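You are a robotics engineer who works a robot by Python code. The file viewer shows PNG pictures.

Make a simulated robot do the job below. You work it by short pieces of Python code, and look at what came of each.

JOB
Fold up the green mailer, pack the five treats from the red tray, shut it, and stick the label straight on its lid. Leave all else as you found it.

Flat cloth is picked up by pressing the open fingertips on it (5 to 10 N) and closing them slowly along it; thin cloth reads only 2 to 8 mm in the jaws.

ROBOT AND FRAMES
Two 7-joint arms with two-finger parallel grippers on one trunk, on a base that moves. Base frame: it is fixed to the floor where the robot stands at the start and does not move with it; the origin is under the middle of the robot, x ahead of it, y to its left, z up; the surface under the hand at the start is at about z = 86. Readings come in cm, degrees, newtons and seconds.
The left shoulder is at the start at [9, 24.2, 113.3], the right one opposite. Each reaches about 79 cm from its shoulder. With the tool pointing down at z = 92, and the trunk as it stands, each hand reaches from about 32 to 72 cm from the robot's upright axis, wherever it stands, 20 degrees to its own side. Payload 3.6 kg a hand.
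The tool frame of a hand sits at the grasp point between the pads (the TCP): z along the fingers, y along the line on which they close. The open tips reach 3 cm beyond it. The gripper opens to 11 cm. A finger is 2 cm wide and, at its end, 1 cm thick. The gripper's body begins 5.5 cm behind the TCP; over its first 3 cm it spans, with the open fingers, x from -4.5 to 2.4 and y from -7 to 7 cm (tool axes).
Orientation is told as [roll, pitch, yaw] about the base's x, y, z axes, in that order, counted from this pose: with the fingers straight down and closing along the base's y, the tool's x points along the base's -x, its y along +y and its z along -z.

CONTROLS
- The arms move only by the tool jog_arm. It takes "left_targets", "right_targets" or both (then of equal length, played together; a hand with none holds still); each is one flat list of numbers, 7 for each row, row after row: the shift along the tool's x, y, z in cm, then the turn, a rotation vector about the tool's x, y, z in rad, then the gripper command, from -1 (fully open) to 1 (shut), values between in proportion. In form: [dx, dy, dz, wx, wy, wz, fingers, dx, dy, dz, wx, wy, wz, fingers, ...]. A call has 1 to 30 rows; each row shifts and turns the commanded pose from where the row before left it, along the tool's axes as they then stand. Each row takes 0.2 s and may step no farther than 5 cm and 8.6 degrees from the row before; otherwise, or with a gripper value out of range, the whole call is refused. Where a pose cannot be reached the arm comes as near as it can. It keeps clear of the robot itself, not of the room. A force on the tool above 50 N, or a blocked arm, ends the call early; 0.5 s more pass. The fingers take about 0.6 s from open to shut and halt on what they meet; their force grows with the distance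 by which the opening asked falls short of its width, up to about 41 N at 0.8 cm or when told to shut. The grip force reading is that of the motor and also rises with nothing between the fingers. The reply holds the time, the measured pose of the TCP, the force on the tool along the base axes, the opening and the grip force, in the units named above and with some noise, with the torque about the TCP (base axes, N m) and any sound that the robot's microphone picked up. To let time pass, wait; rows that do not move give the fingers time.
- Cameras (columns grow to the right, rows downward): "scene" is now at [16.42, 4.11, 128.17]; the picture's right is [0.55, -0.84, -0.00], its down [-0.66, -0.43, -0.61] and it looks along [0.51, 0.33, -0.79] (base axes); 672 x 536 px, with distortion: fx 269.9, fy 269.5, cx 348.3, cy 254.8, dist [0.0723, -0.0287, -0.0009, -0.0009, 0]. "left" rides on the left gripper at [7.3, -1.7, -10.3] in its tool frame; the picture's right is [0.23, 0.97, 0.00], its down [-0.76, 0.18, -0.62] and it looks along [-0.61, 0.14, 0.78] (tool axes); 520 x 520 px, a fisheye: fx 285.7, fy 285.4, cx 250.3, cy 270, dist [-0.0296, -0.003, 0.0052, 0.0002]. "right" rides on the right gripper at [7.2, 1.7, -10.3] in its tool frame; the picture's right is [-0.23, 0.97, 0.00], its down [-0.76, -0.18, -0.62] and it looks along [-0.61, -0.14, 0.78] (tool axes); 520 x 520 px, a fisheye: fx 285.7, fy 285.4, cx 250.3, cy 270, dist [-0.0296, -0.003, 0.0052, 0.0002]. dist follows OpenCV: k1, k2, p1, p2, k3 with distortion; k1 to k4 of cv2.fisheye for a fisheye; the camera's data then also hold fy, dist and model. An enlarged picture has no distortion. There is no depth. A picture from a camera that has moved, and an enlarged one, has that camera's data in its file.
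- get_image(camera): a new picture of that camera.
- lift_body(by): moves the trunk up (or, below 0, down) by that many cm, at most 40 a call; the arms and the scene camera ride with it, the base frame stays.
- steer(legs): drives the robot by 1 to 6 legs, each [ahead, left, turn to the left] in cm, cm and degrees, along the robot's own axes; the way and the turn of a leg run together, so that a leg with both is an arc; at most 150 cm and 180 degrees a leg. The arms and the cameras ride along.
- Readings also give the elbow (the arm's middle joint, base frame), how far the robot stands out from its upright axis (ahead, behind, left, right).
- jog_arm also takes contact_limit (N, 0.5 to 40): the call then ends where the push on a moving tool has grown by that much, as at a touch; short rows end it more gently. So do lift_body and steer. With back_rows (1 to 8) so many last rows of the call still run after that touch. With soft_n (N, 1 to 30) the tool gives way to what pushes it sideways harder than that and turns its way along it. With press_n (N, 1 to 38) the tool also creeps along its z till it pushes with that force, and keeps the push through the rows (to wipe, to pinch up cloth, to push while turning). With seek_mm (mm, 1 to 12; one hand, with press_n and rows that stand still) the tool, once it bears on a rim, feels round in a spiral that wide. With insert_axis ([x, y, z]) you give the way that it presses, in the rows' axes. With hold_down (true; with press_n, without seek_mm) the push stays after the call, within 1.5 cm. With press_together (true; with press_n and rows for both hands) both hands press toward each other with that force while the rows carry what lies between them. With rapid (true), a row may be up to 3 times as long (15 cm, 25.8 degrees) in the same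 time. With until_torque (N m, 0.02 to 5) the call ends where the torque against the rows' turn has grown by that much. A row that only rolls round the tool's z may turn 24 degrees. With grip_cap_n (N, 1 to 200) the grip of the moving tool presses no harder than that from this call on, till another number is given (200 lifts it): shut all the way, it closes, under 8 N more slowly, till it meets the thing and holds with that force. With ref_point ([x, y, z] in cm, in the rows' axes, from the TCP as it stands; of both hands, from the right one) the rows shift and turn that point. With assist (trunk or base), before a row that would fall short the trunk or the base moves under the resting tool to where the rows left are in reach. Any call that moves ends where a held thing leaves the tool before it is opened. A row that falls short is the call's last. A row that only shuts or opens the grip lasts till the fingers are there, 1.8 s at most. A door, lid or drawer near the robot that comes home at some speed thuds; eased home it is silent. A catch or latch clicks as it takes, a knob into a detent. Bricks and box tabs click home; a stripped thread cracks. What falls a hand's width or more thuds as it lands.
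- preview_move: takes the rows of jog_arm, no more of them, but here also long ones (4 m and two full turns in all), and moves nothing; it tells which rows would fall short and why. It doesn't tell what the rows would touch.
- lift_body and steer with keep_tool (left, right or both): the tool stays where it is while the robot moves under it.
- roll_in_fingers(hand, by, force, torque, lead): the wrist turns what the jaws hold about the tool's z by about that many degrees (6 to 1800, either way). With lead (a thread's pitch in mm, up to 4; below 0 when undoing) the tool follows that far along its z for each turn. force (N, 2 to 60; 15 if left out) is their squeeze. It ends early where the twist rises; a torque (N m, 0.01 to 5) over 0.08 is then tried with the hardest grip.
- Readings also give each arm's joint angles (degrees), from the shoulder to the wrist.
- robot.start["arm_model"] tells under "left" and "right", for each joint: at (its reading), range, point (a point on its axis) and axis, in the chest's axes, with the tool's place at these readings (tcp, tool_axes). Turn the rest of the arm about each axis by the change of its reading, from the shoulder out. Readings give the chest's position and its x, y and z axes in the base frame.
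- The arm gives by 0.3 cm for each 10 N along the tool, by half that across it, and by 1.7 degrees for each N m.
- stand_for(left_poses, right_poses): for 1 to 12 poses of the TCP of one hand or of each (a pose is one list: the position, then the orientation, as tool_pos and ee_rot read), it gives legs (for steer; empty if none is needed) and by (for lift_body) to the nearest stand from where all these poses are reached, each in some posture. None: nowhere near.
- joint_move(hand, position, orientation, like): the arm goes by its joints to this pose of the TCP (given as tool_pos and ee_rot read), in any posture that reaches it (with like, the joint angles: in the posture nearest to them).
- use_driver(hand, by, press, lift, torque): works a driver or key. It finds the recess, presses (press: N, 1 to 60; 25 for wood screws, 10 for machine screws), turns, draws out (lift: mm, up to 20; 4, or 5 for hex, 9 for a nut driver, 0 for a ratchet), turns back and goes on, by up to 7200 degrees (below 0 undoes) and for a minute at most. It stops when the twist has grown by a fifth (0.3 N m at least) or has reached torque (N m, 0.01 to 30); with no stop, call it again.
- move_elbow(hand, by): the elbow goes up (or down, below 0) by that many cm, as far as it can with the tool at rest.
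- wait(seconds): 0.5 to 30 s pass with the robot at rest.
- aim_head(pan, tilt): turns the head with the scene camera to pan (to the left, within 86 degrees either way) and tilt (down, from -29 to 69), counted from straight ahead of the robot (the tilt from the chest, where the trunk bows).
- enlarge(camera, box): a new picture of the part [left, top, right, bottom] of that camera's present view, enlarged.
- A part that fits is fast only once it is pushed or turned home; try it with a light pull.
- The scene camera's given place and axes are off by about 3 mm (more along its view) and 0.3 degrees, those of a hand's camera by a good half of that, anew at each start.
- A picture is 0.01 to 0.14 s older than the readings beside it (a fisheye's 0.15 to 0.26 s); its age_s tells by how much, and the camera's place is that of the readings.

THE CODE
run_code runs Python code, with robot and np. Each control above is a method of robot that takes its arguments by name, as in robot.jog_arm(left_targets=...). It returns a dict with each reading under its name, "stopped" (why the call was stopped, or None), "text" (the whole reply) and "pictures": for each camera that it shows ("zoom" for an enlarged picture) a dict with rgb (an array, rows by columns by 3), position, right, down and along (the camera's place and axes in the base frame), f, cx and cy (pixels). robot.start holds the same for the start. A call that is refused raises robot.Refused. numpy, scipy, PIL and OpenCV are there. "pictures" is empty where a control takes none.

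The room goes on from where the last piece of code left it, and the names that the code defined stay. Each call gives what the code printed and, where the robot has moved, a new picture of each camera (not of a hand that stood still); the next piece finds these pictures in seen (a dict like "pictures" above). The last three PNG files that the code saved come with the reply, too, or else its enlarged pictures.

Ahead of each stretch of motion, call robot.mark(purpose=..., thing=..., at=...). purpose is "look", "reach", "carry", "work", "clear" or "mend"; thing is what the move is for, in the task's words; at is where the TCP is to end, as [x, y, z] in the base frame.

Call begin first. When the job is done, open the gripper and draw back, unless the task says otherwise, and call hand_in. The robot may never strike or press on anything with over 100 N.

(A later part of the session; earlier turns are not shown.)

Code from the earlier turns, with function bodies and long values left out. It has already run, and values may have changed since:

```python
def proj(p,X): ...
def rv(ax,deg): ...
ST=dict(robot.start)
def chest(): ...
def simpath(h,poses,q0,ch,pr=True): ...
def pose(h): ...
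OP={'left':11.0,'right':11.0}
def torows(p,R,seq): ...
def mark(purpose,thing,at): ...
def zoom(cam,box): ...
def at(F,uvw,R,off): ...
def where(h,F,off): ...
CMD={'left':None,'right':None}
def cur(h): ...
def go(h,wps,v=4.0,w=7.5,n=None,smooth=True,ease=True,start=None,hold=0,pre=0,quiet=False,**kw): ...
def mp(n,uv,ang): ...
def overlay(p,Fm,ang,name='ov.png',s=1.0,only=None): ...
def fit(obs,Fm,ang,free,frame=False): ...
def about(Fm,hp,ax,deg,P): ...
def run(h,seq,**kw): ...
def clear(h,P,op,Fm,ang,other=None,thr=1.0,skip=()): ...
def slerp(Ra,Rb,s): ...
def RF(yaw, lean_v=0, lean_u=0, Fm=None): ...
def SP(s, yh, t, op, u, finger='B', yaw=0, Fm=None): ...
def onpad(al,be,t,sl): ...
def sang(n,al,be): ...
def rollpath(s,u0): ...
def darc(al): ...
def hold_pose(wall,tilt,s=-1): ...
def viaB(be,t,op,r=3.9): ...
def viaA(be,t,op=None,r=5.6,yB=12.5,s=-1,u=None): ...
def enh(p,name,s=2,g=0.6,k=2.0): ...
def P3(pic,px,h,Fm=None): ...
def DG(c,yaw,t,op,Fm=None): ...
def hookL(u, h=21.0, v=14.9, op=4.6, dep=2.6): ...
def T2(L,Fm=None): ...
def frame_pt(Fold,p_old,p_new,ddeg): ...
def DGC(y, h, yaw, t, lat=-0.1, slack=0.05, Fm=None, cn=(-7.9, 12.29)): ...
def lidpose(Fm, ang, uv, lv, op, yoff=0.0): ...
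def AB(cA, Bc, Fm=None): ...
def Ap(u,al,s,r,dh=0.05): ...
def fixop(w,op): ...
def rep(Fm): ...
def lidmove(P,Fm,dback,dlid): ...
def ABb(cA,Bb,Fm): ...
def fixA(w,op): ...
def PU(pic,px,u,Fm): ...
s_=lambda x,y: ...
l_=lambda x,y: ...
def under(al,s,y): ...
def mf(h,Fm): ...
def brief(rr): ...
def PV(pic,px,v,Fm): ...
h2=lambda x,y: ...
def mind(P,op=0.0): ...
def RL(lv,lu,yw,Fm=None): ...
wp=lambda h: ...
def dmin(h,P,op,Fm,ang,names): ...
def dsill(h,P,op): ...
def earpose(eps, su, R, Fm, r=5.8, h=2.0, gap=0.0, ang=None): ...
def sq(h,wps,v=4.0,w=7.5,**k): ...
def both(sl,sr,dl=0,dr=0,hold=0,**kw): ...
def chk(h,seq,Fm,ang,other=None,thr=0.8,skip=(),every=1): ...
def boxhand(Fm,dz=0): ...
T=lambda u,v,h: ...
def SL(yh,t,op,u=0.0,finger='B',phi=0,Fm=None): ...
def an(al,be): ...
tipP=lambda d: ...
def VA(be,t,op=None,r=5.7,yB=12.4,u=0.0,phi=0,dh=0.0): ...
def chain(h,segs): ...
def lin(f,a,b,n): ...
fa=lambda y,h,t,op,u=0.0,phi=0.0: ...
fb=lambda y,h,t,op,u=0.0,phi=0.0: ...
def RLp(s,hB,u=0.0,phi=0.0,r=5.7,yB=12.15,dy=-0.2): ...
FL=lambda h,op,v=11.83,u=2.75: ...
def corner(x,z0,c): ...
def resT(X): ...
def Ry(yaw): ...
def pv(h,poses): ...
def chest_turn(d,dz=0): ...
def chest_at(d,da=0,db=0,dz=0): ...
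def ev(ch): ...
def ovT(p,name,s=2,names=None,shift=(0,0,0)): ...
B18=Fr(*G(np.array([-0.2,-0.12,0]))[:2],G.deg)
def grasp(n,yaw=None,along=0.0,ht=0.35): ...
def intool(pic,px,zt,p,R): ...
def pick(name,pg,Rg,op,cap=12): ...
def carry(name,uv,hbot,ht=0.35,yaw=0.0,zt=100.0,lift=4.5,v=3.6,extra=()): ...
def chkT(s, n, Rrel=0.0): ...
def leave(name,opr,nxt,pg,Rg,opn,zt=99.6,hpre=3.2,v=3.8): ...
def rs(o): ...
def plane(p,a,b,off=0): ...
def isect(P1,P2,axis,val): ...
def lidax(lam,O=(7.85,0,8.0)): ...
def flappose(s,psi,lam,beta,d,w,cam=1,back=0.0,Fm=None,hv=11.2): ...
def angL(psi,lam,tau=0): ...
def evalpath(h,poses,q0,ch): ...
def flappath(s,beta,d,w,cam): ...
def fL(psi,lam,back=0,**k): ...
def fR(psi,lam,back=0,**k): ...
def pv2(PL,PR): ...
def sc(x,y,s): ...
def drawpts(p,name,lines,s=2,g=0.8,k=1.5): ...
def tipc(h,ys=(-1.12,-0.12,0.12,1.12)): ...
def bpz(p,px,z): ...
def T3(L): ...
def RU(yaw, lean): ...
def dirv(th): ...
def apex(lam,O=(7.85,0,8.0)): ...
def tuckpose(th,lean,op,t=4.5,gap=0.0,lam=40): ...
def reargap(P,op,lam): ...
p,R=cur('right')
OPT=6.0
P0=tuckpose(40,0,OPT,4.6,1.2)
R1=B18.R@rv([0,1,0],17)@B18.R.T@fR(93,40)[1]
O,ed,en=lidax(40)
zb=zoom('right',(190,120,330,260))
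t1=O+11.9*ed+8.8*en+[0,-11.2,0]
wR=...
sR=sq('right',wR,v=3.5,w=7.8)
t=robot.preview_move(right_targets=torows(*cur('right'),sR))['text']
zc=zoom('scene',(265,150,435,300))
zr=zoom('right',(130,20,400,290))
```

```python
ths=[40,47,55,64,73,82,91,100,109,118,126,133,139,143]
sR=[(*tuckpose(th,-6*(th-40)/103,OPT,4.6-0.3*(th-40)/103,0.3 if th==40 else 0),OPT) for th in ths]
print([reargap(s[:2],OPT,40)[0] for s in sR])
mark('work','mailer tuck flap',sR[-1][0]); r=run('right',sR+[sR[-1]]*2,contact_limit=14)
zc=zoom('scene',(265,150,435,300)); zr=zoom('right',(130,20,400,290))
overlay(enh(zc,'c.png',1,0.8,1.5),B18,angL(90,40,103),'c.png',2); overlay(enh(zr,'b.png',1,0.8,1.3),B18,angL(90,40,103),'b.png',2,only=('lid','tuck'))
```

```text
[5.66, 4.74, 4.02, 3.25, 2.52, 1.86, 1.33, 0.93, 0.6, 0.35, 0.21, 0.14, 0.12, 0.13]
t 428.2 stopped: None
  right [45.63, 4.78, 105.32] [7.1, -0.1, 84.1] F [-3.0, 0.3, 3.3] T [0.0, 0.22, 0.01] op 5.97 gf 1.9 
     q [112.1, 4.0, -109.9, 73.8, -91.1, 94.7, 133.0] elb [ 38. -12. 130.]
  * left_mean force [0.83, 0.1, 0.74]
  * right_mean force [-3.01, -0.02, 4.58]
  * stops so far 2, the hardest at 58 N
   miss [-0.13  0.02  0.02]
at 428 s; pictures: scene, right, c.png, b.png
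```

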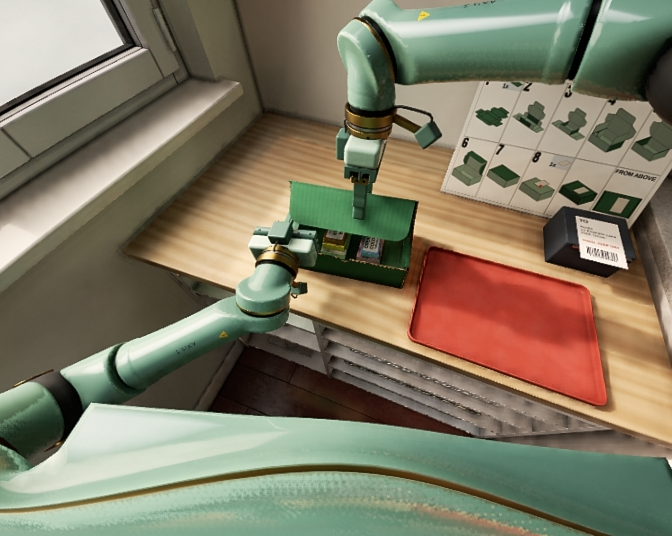

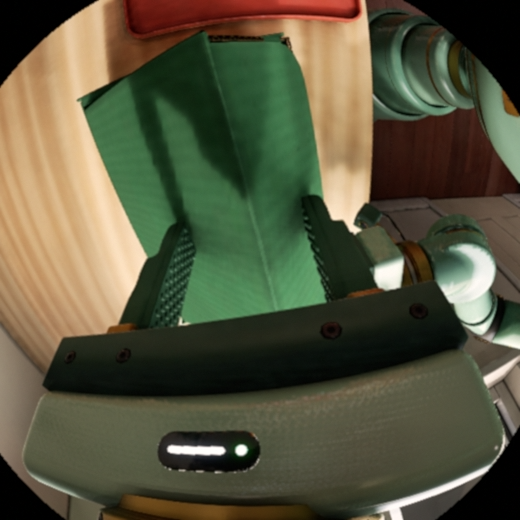

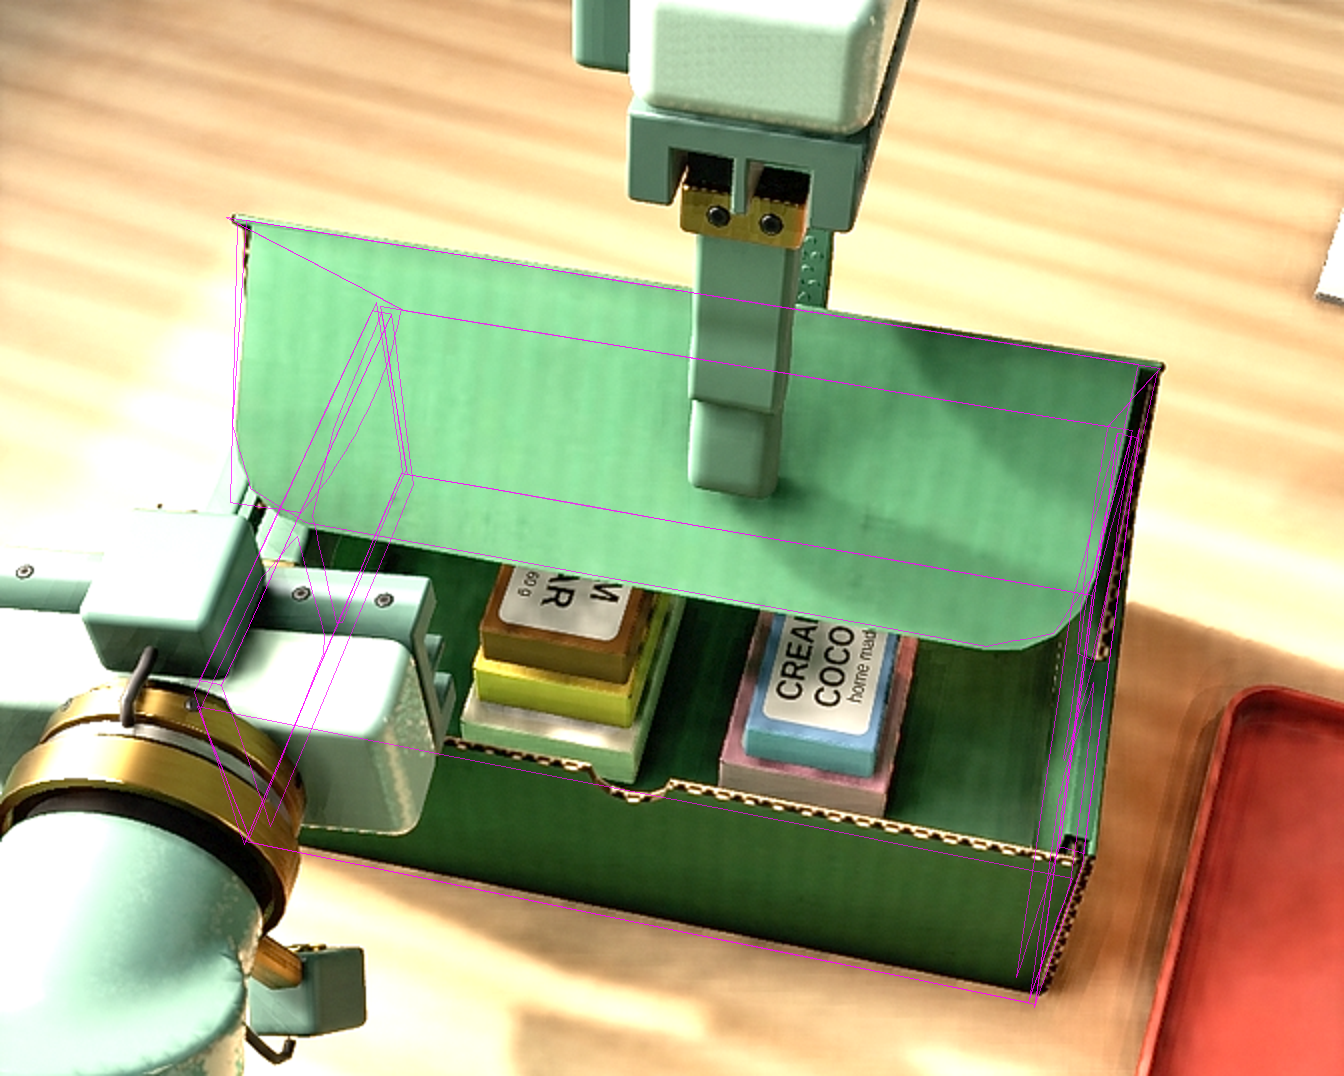

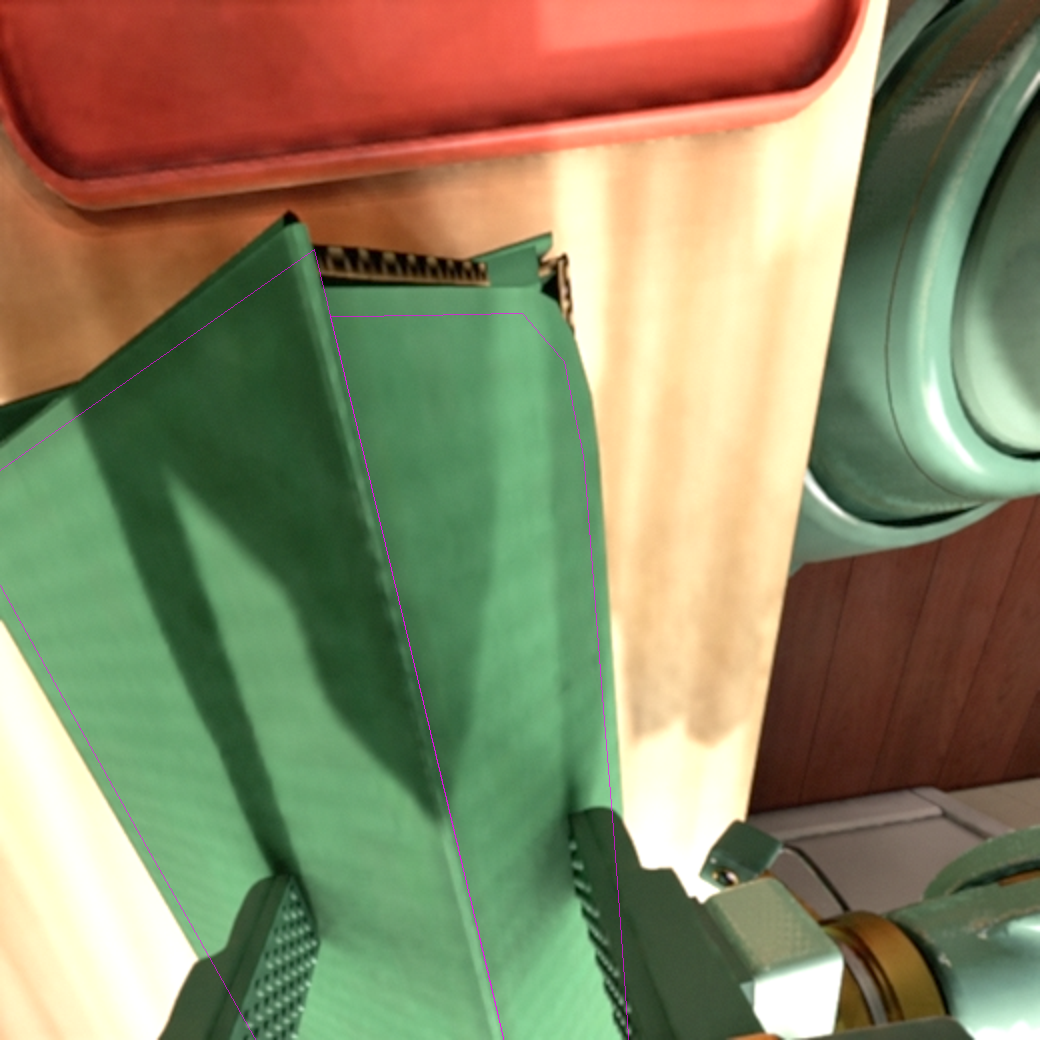

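```python
pl_,Rl=cur('left'); print(B18.inv(pl_),B18.R.T@Rl)
def yawz(R,deg): return rv([0,0,1],deg)@R
tip0=where('left',B18,(0,0,3)); print(tip0)
aT=angL(90,40,102)
for yw in(0,-8,-15):
    Ra=yawz(Rl,yw); Rb=B18.R@rv([0,1,0],25)@B18.R.T@yawz(Rl,-30)
    wL=[(at(B18,[tip0[0]-5.6,11.0,11.4],Ra,(0,0,3)),Ra,2.6),(at(B18,[-6.5,19,12.5],slerp(Ra,Rb,0.5),(0,0,3)),slerp(Ra,Rb,0.5),2.0),(at(B18,[-3,22,14],Rb,(0,0,3)),Rb,1.0)]
    print(yw); pv('left',[w[:2] for w in wL]); _=simpath('left',[w[:2] for w in wL],ST['left_joint angles'],chest())
    o=OP['left']; OP['left']=2.6; sL=sq('left',wL,v=2.5,w=7); OP['left']=o
    chk('left',sL,B18,aT,other=(*cur('right'),6),thr=1.2)
```

```text
[-3.15 10.57 11.82] [[-0.05 -0.08  1.  ]
 [-0.07  0.99  0.08]
 [-1.   -0.07 -0.05]]
[-0.22 10.73 11.81]
0
every row is in reach
left err 0.0 max 0.0 [ 12.  38. -53. 130. -35. -71. 101.] elbow [-4. 44. 96.] wrist [16. 23. 99.]
left err 0.0 max 0.0 [ 15.  70. -45. 136. -13. -45. 103.] elbow [ -7.  54. 110.] wrist [ 15.  37. 104.]
left err 0.0 max 0.0 [ 59.  80. -75. 122.  45. -14.  53.] elbow [ -5.  57. 118.] wrist [ 21.  46. 110.]
  left 0 [-4.3 10.5 11.7] ['sB/tuck 1.0', 'fA/flapL 0.6', 'sA/flapL 0.6']
  left 1 [-6.6 10.4 11.6] ['fA/flapL 0.7']
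  left 3 [-8.9 11.6 11.7] ['fB/flapL 1.0']
  left 4 [-9.1 14.  12. ] ['fB/flapL 1.0']
-8
every row is in reach
left err 0.0 max 0.0 [ 14.  45. -54. 130. -35. -61. 102.] elbow [-5. 47. 99.] wrist [16. 26. 99.]
left err 0.0 max 0.0 [ 18.  73. -48. 134. -18. -38. 106.] elbow [ -7.  55. 112.] wrist [ 15.  38. 104.]
left err 0.0 max 0.0 [ 63.  80. -79. 122.  42. -14.  56.] elbow [ -5.  57. 118.] wrist [ 21.  46. 110.]
  left 0 [-4.2 10.5 11.7] ['sB/tuck 1.0', 'fA/flapL 0.6', 'sA/flapL 0.6']
  left 1 [-6.4 10.5 11.6] ['sB/tuck 1.2', 'fA/flapL 0.6']
  left 2 [-8.5 10.9 11.6] ['fA/flapL 1.1']
  left 3 [-8.9 11.8 11.6] ['fB/flapL 1.2']
  left 4 [-9.  13.9 11.9] ['fB/flapL 1.0']
-15
every row is in reach
left err 0.0 max 0.0 [ 16.  51. -55. 130. -37. -52. 105.] elbow [ -5.  49. 101.] wrist [16. 29. 99.]
left err 0.0 max 0.0 [ 20.  75. -50. 133. -23. -32. 109.] elbow [ -7.  55. 113.] wrist [ 15.  39. 104.]
left err 0.0 max 0.0 [ 66.  80. -83. 122.  40. -13.  58.] elbow [ -5.  57. 118.] wrist [ 21.  46. 110.]
  left 0 [-4.3 10.5 11.7] ['sB/tuck 1.0', 'fA/flapL 0.6', 'sA/flapL 0.6']
  left 1 [-6.7 10.6 11.6] ['fA/flapL 0.6']
  left 2 [-8.6 11.3 11.6] ['fA/flapL 1.1']
  left 3 [-8.9 12.7 11.7] ['fB/flapL 1.0']
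at 428 s; pictures: scene
```

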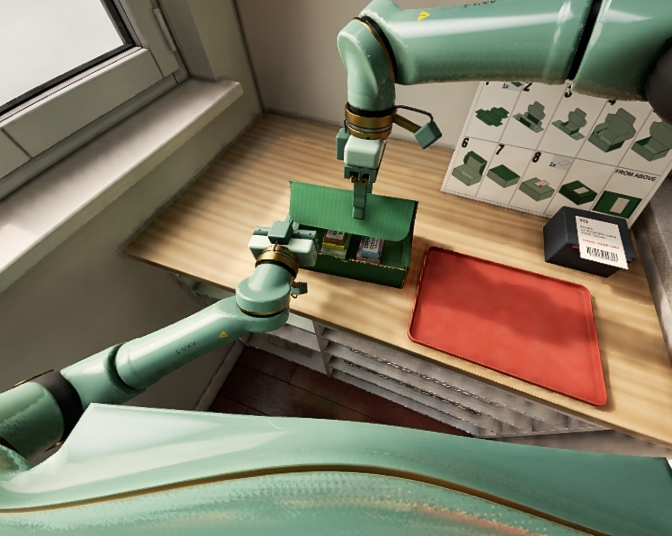

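```python
Ra=yawz(Rl,-2); Rc=RF(0,0,15,B18)
wL=[(at(B18,[-6.3,11.0,11.4],Ra,(0,0,3)),Ra,2.6),(at(B18,[-6.8,15.5,11.8],slerp(Ra,Rc,0.18),(0,0,3)),slerp(Ra,Rc,0.18),2.0),(at(B18,[-4.5,19.5,13],slerp(Ra,Rc,0.6),(0,0,3)),slerp(Ra,Rc,0.6),1.0),(at(B18,[-1,21,15],Rc,(0,0,3)),Rc,0.0)]
pv('left',[w[:2] for w in wL]); _=simpath('left',[w[:2] for w in wL],ST['left_joint angles'],chest())
o=OP['left']; OP['left']=2.6; sL=sq('left',wL,v=2.5,w=7); OP['left']=o; print(len(sL))
chk('left',sL,B18,aT,other=(*cur('right'),6),thr=1.5)
qs=evalpath('left',[s[:2] for s in sL],ST['left_joint angles'],chest())[2]; print(np.round(qs[::2]))
```

```text
every row is in reach
left err 0.0 max 0.0 [ 12.  40. -54. 131. -35. -69. 101.] elbow [-5. 44. 97.] wrist [15. 24. 99.]
left err 0.0 max 0.0 [ 14.  50. -46. 139.  -6. -73.  92.] elbow [ -5.  49. 101.] wrist [ 15.  28. 104.]
left err 0.0 max 0.0 [ 37.  52. -38. 134.  62. -99.  81.] elbow [  2.  52. 106.] wrist [ 23.  34. 115.]
left err 0.0 max 0.0 [  66.   43.  -48.  106.  108. -129.   86.] elbow [ 12.  50. 111.] wrist [ 35.  37. 122.]
15
  left 0 [-4.4 10.5 11.7] ['sB/tuck 1.0', 'fA/flapL 0.6', 'sA/flapL 0.6']
  left 1 [-6.9 10.4 11.6] ['fB/tuck 1.3', 'sB/tuck 1.2', 'fA/flapL 0.7']
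  left 2 [-9.  10.6 11.6] ['fB/tuck 1.5', 'fA/flapL 1.4']
  left 3 [-9.4 11.8 11.7] ['fB/flapL 1.2']
[[ -0.  43.  96.]
 [ -2.  43.  96.]
 [ -4.  44.  97.]
 [ -5.  45.  97.]
 [ -5.  47.  99.]
 [ -5.  49. 101.]
 [ -4.  50. 103.]
 [ -3.  51. 104.]
 [ -1.  52. 105.]
 [  1.  52. 106.]
 [  4.  52. 107.]
 [  6.  52. 108.]
 [  8.  52. 109.]
 [ 10.  51. 111.]
 [ 12.  51. 112.]]
at 428 s; pictures: scene
```

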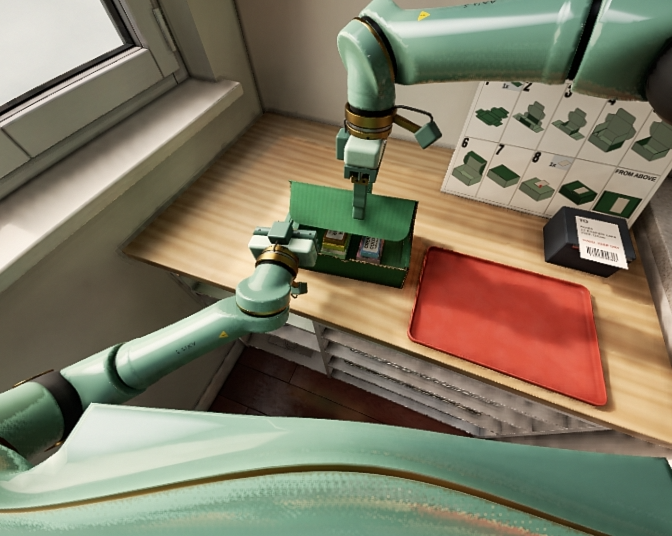

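```python
Rb=slerp(Ra,Rc,0.08)
wL=[(at(B18,[-6.3,11.0,11.4],Ra,(0,0,3)),Ra,2.6),(at(B18,[-6.8,15.0,11.6],Rb,(0,0,3)),Rb,2.6)]
mark('clear','mailer lid side flap',wL[-1][0])
r=run('left',[(pl_,Rl,2.6)]*2)
zc=zoom('scene',(265,150,435,300)); overlay(enh(zc,'c.png',1,0.8,1.5),B18,angL(90,40,103),'c.png',2)
```

```text
t 429.6 stopped: None
  left [45.23, 17.44, 97.99] [-51.0, -85.0, 49.3] F [-0.6, -0.5, 0.0] T [0.0, -0.01, -0.03] op 2.6 gf 0.1 
     q [20.4, 33.3, -52.6, 121.3, -29.4, -67.6, 97.7] elb [ 0. 43. 96.]
  * left_mean force [0.14, 0.17, 0.26]
  * right_mean force [-3.0, -0.41, 4.23]
  * stops so far 2, the hardest at 58 N
   miss [ 0.09 -0.03  0.07]
at 430 s; pictures: scene, left, c.png
```

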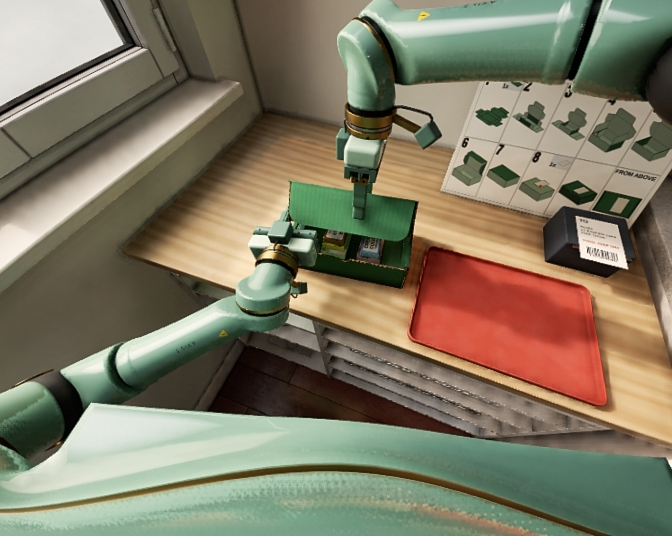

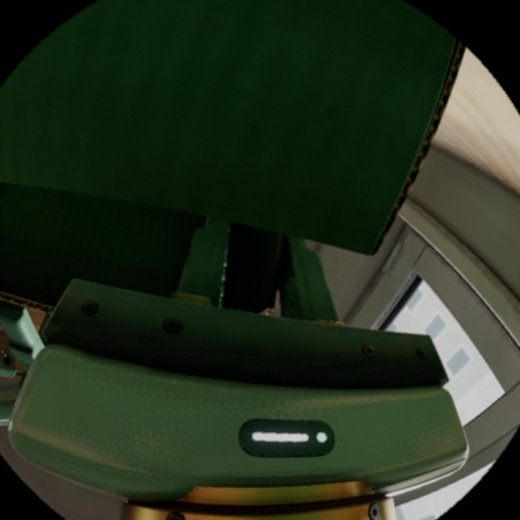

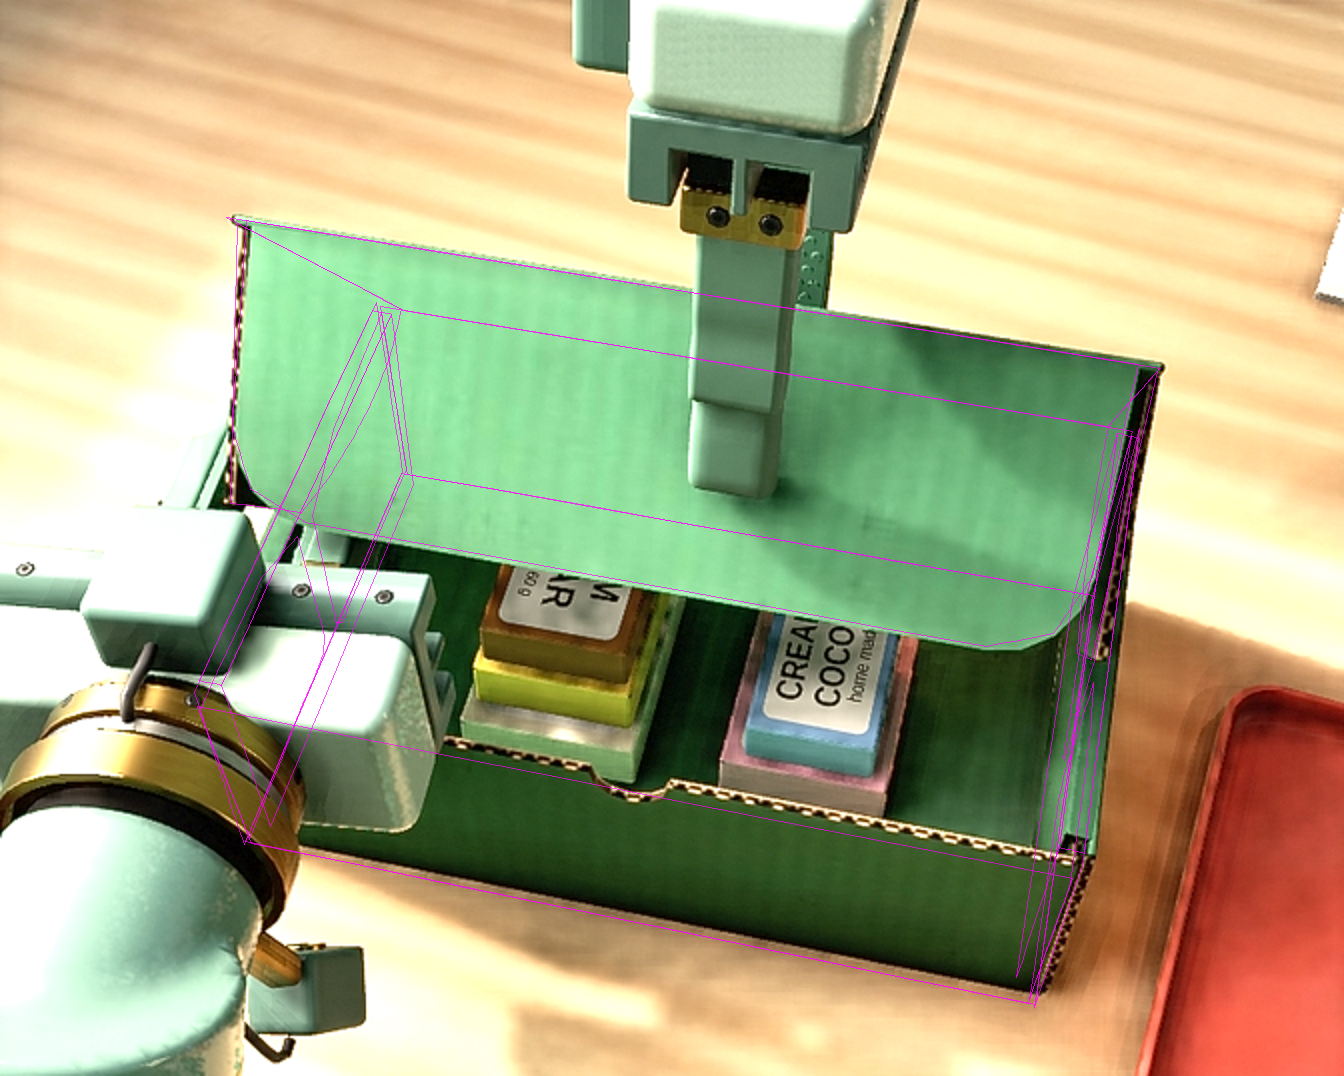

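```python
r=go('left',wL,v=2.5,w=7)
PR0=cur('right'); HG=(8.0,0,8.05)
def lidrot(dl,P=None): return about(B18,HG,[0,1,0],-dl,P or PR0)
sR=[(*lidrot(d),5.4) for d in(0.8,2.5,5,8,11,14,16.5,18)]
mark('work','mailer lid',sR[-1][0]); r=run('right',sR+[sR[-1]]*2,contact_limit=12)
zc=zoom('scene',(265,150,435,300)); zr=zoom('right',(130,20,400,290))
overlay(enh(zc,'c.png',1,0.8,1.5),B18,angL(90,58,108),'c.png',2); overlay(enh(zr,'b.png',1,0.8,1.3),B18,angL(90,58,108),'b.png',2,only=('lid','tuck','front'))
```

```text
t 431.5 stopped: None
  left [39.08, 22.4, 98.14] [-22.2, -80.5, 18.3] F [-0.6, -0.8, 0.1] T [0.0, 0.0, -0.03] op 2.6 gf 0.1 
     q [11.8, 48.9, -49.7, 136.0, -22.7, -69.5, 99.7] elb [ -6.  48. 100.]
  * stops so far 2, the hardest at 58 N
   rows 7 miss [ 0.05 -0.07 -0.02] 0.2 deg
t 433.2 stopped: stopped in row 5 (right hand): the held thing left the tool; the commanded pose is now the measured one
  right [44.25, 4.88, 104.1] [-2.1, -0.1, 83.9] F [-0.5, -0.2, 1.1] T [0.0, 0.06, -0.02] op 5.41 gf 3.2 
     q [113.6, 5.9, -110.6, 85.8, -98.5, 86.9, 147.6] elb [ 38. -14. 130.]
  * stops so far 2, the hardest at 58 N
   miss [ 1.47 -0.2   2.18]
at 433 s; pictures: scene, right, left, c.png, b.png
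```

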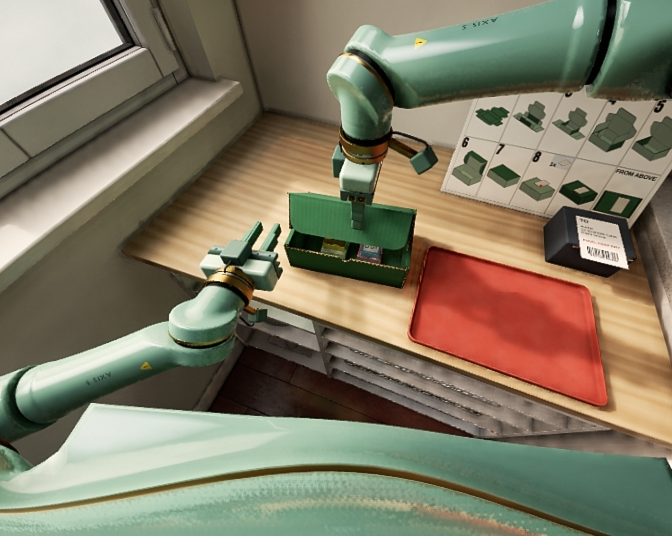

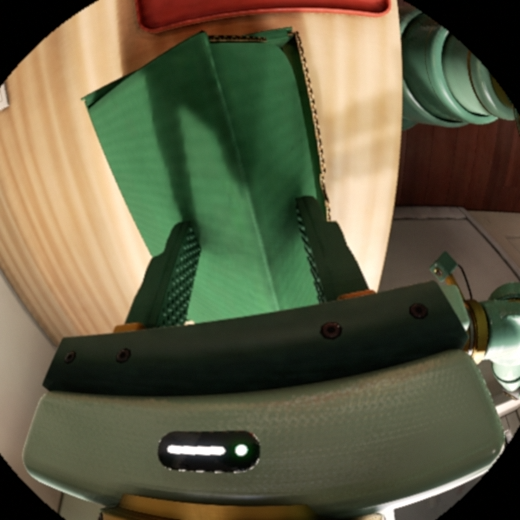

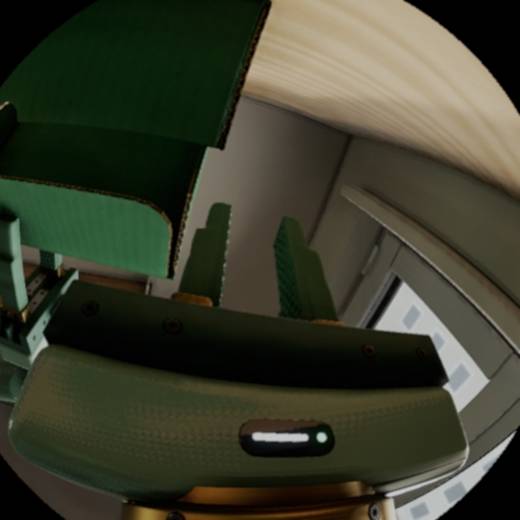

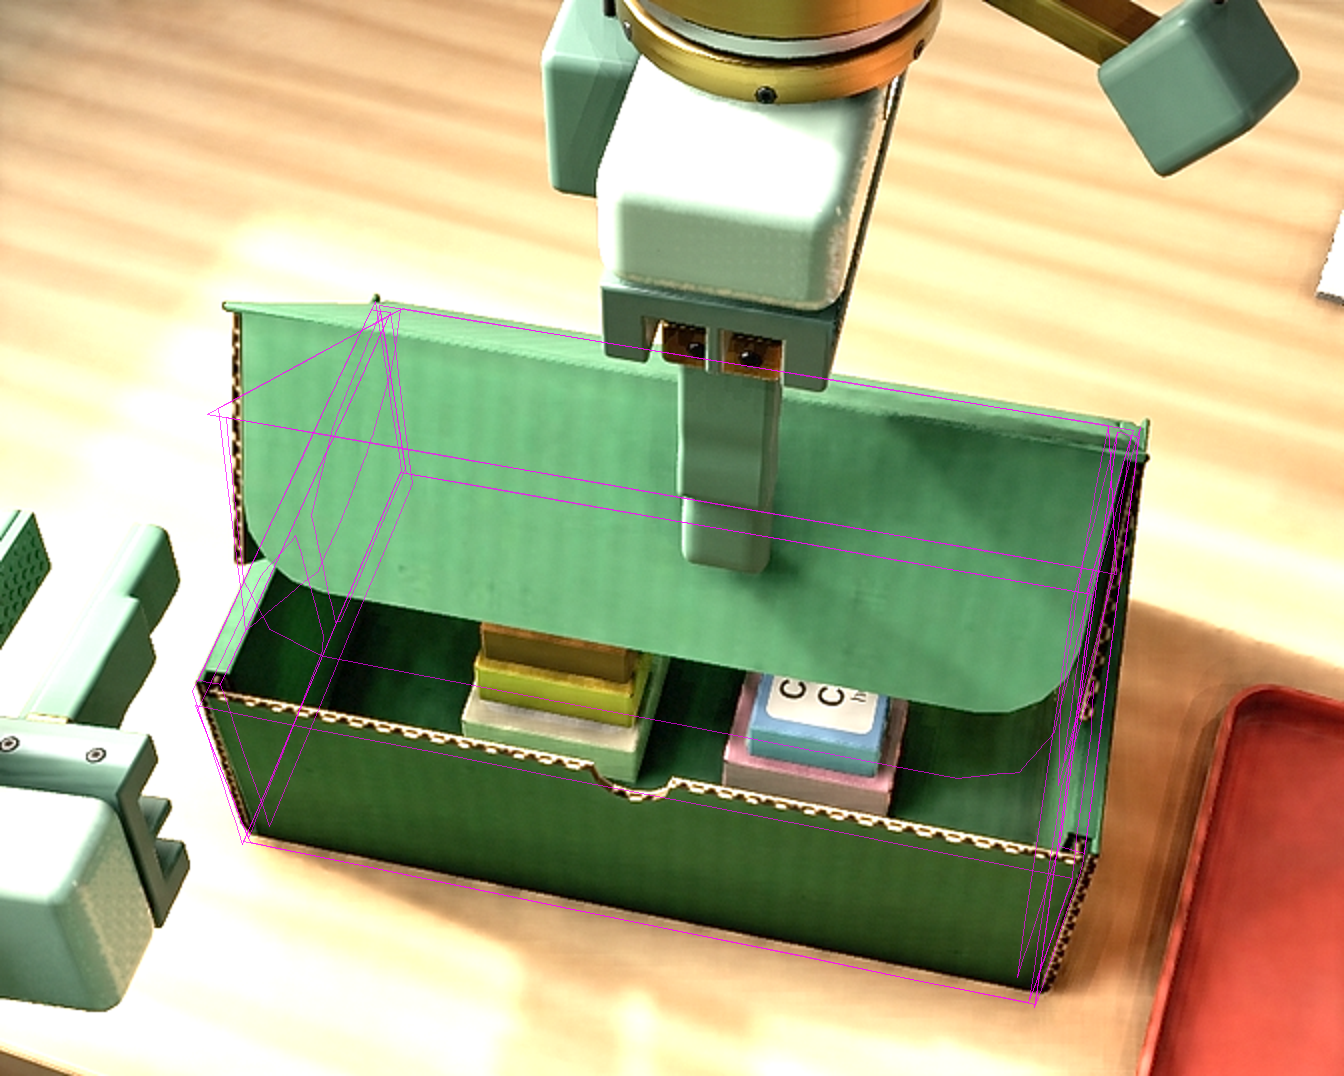

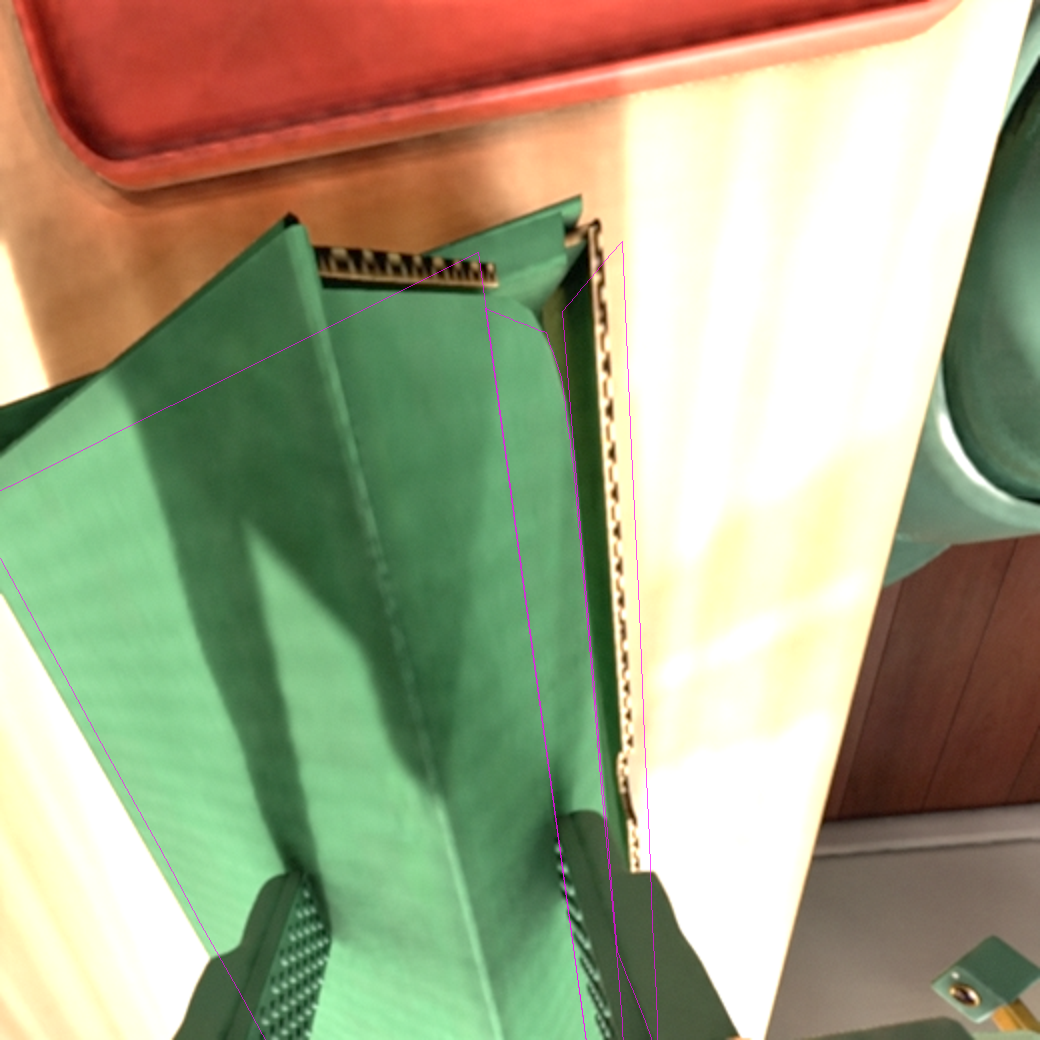

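```python
zl=zoom('left',(0,90,260,330))
obs=[(zc,'front',(-15.6,11.95),h2(203,686)),(zc,'front',(-15.6,-11.95),h2(1085,859)),(zc,'front',(-7.9,-11.95),h2(1042,992)),(zc,'front',(-7.9,11.95),h2(254,833)),
     (zc,'lid',(31,11.2),h2(225,305)),(zc,'lid',(31,-11.05),h2(1147,457)),(zc,'back',(15.7,11.95),h2(378,298)),(zr,'lid',(31,-11.05),h2(291,217)),(zr,'front',(-15.6,-11.95),h2(597,223))]
a0=angL(90,48,106); B19,A12=fit(obs,B18,a0,['lid','front'],True)
for tau in(102,106,110):
    a=dict(A12); a['tuck']=tau
    X=B19(mp('tuck',[(38.1,-8.6),(38.1,0),(38.1,8.6)],a)); print(tau,np.round(proj(zr,X)*2),np.round(proj(zc,X)*2),np.round(proj(zl,X)*2))
a=dict(A12); a['tuck']=106
overlay(enh(zr,'b.png',1,0.8,1.3),B19,a,'b.png',2,only=('lid','tuck','front')); overlay(enh(zl,'a.png',1,0.6,2.3),B19,a,'a.png',2,only=('lid','tuck','front','flapL'))
```

```text
fit {'lid': np.float64(48.5), 'front': np.float64(88.3)} [47.42  6.39 86.1 ] -5.81 res [0.25 0.04 0.13 0.2  0.01 0.08 0.26 0.28 0.16]
102 [[ 584.  453.]
 [ 617.  852.]
 [ 635. 1070.]] [[981. 714.]
 [641. 652.]
 [317. 593.]] [[-378.  366.]
 [ 259.  523.]
 [ 731.  639.]]
106 [[ 559.  460.]
 [ 599.  851.]
 [ 621. 1067.]] [[982. 706.]
 [645. 645.]
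 [323. 586.]] [[-339.  353.]
 [ 278.  508.]
 [ 738.  623.]]
110 [[ 535.  466.]
 [ 582.  851.]
 [ 607. 1065.]] [[983. 696.]
 [649. 636.]
 [330. 578.]] [[-300.  342.]
 [ 297.  495.]
 [ 745.  610.]]
at 433 s; pictures: b.png, a.png
```

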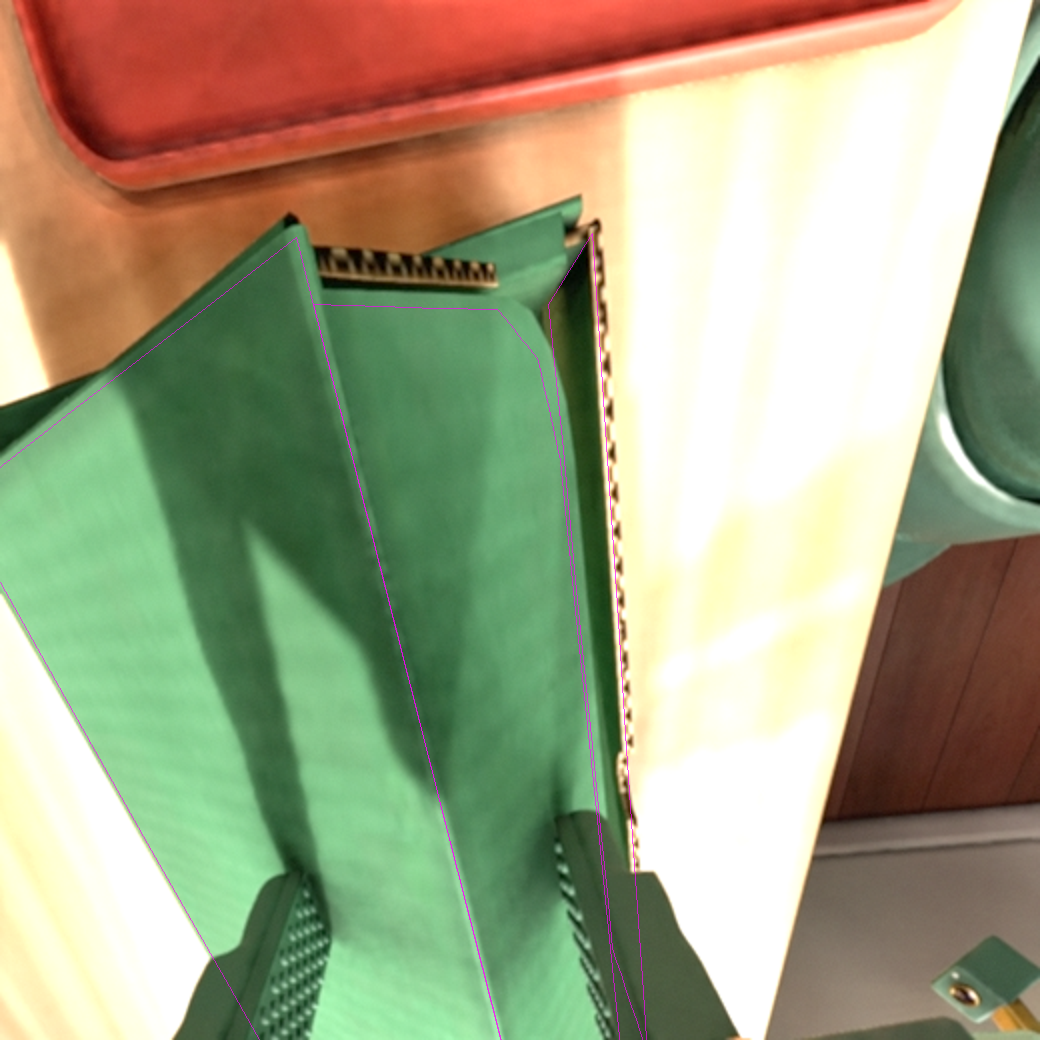

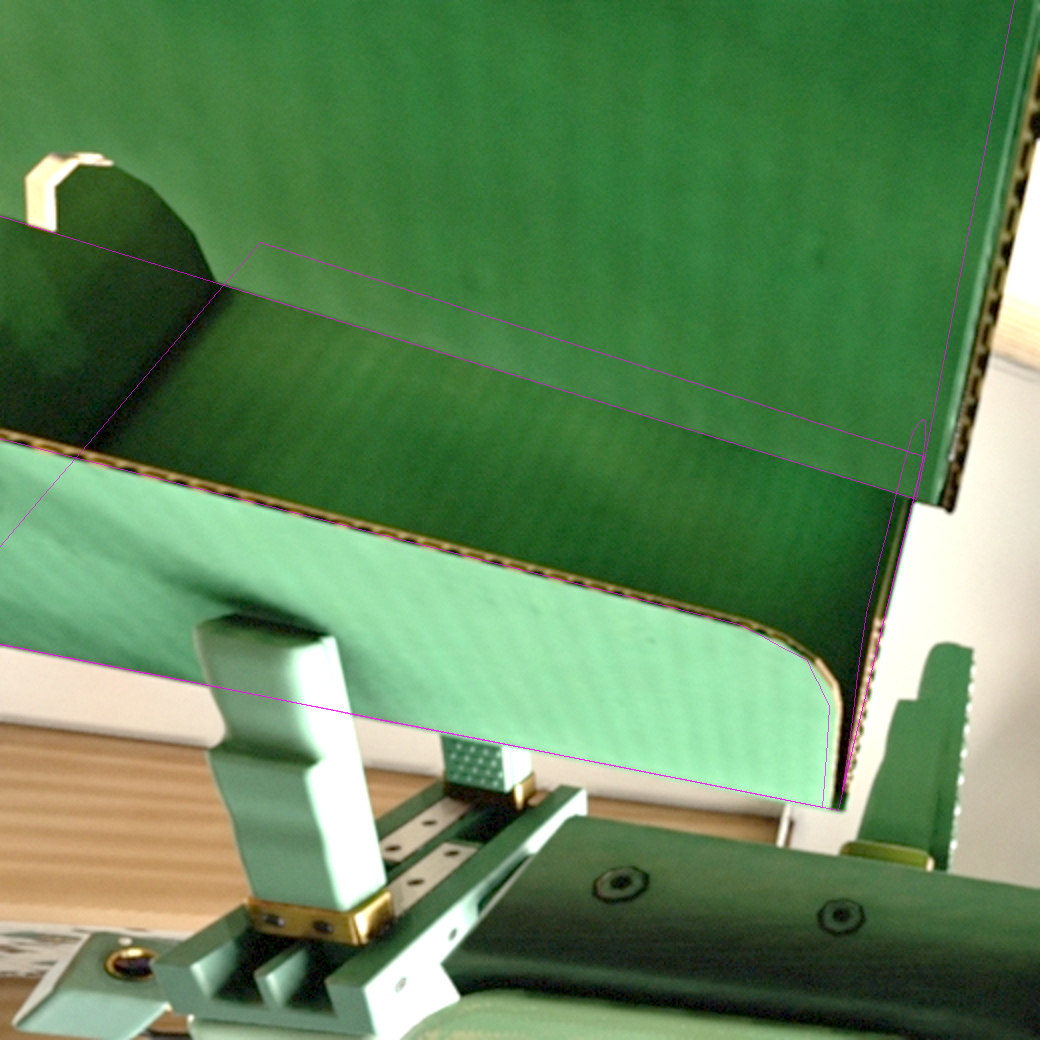

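```python
CMD['right']=None
PR1=pose('right'); 
def lidrot(dl,P=None): return about(B19,(7.85,0,8.0),[0,1,0],-dl,P or PR1)
sR=[(*lidrot(d),5.4) for d in(1,3,5.5,8,10.5,13,15,17,18.5,19.5)]
t=robot.preview_move(right_targets=torows(*cur('right'),sR))['text']; print(t)
_=simpath('right',[s[:2] for s in sR[2::3]],ST['right_joint angles'],chest())
a=dict(A12); a.update(lid=68,tuck=106); print(clear('right',sR[-1][:2],5.4,B19,a,other=('left',cur('left'),2.6),thr=1.5))
if 'every row' in t:
    mark('work','mailer lid',sR[-1][0]); r=run('right',sR+[sR[-1]]*2,contact_limit=9)
    zc=zoom('scene',(265,150,435,300)); zr=zoom('right',(130,20,400,290))
    enh(zc,'c.png',2,0.8,1.5); enh(zr,'b.png',2,0.8,1.3)
```

```text
every row is in reach
right err 0.0 max 0.0 [ 114.    6. -112.   92. -104.   83.  156.] elbow [ 38. -14. 131.] wrist [ 39.  14. 122.]
right err 0.0 max 0.0 [ 115.    5. -115.   99. -113.   80.  169.] elbow [ 38. -13. 131.] wrist [ 35.  14. 120.]
right err 0.0 max 0.0 [ 107.    7. -108.  103. -131.   91.  171.] elbow [ 39. -14. 127.] wrist [ 33.  13. 118.]
['fB/lid 0.2', 'fA/tuck 0.4']
t 436.0 stopped: None
  right [41.5, 5.08, 99.99] [-21.6, -0.2, 84.0] F [-0.1, -0.7, 3.8] T [-0.04, -0.08, 0.0] op 5.37 gf 1.6 
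     q [108.0, 5.9, -109.8, 103.7, -131.3, 89.8, 173.0] elb [ 39. -13. 127.]
  * left_mean force [-0.67, 0.21, -0.2]
  * right_mean force [-0.01, -0.33, 3.32]
  * stops so far 2, the hardest at 58 N
   miss [-0.05 -0.07  0.09]
at 436 s; pictures: scene, right, c.png, b.png
```

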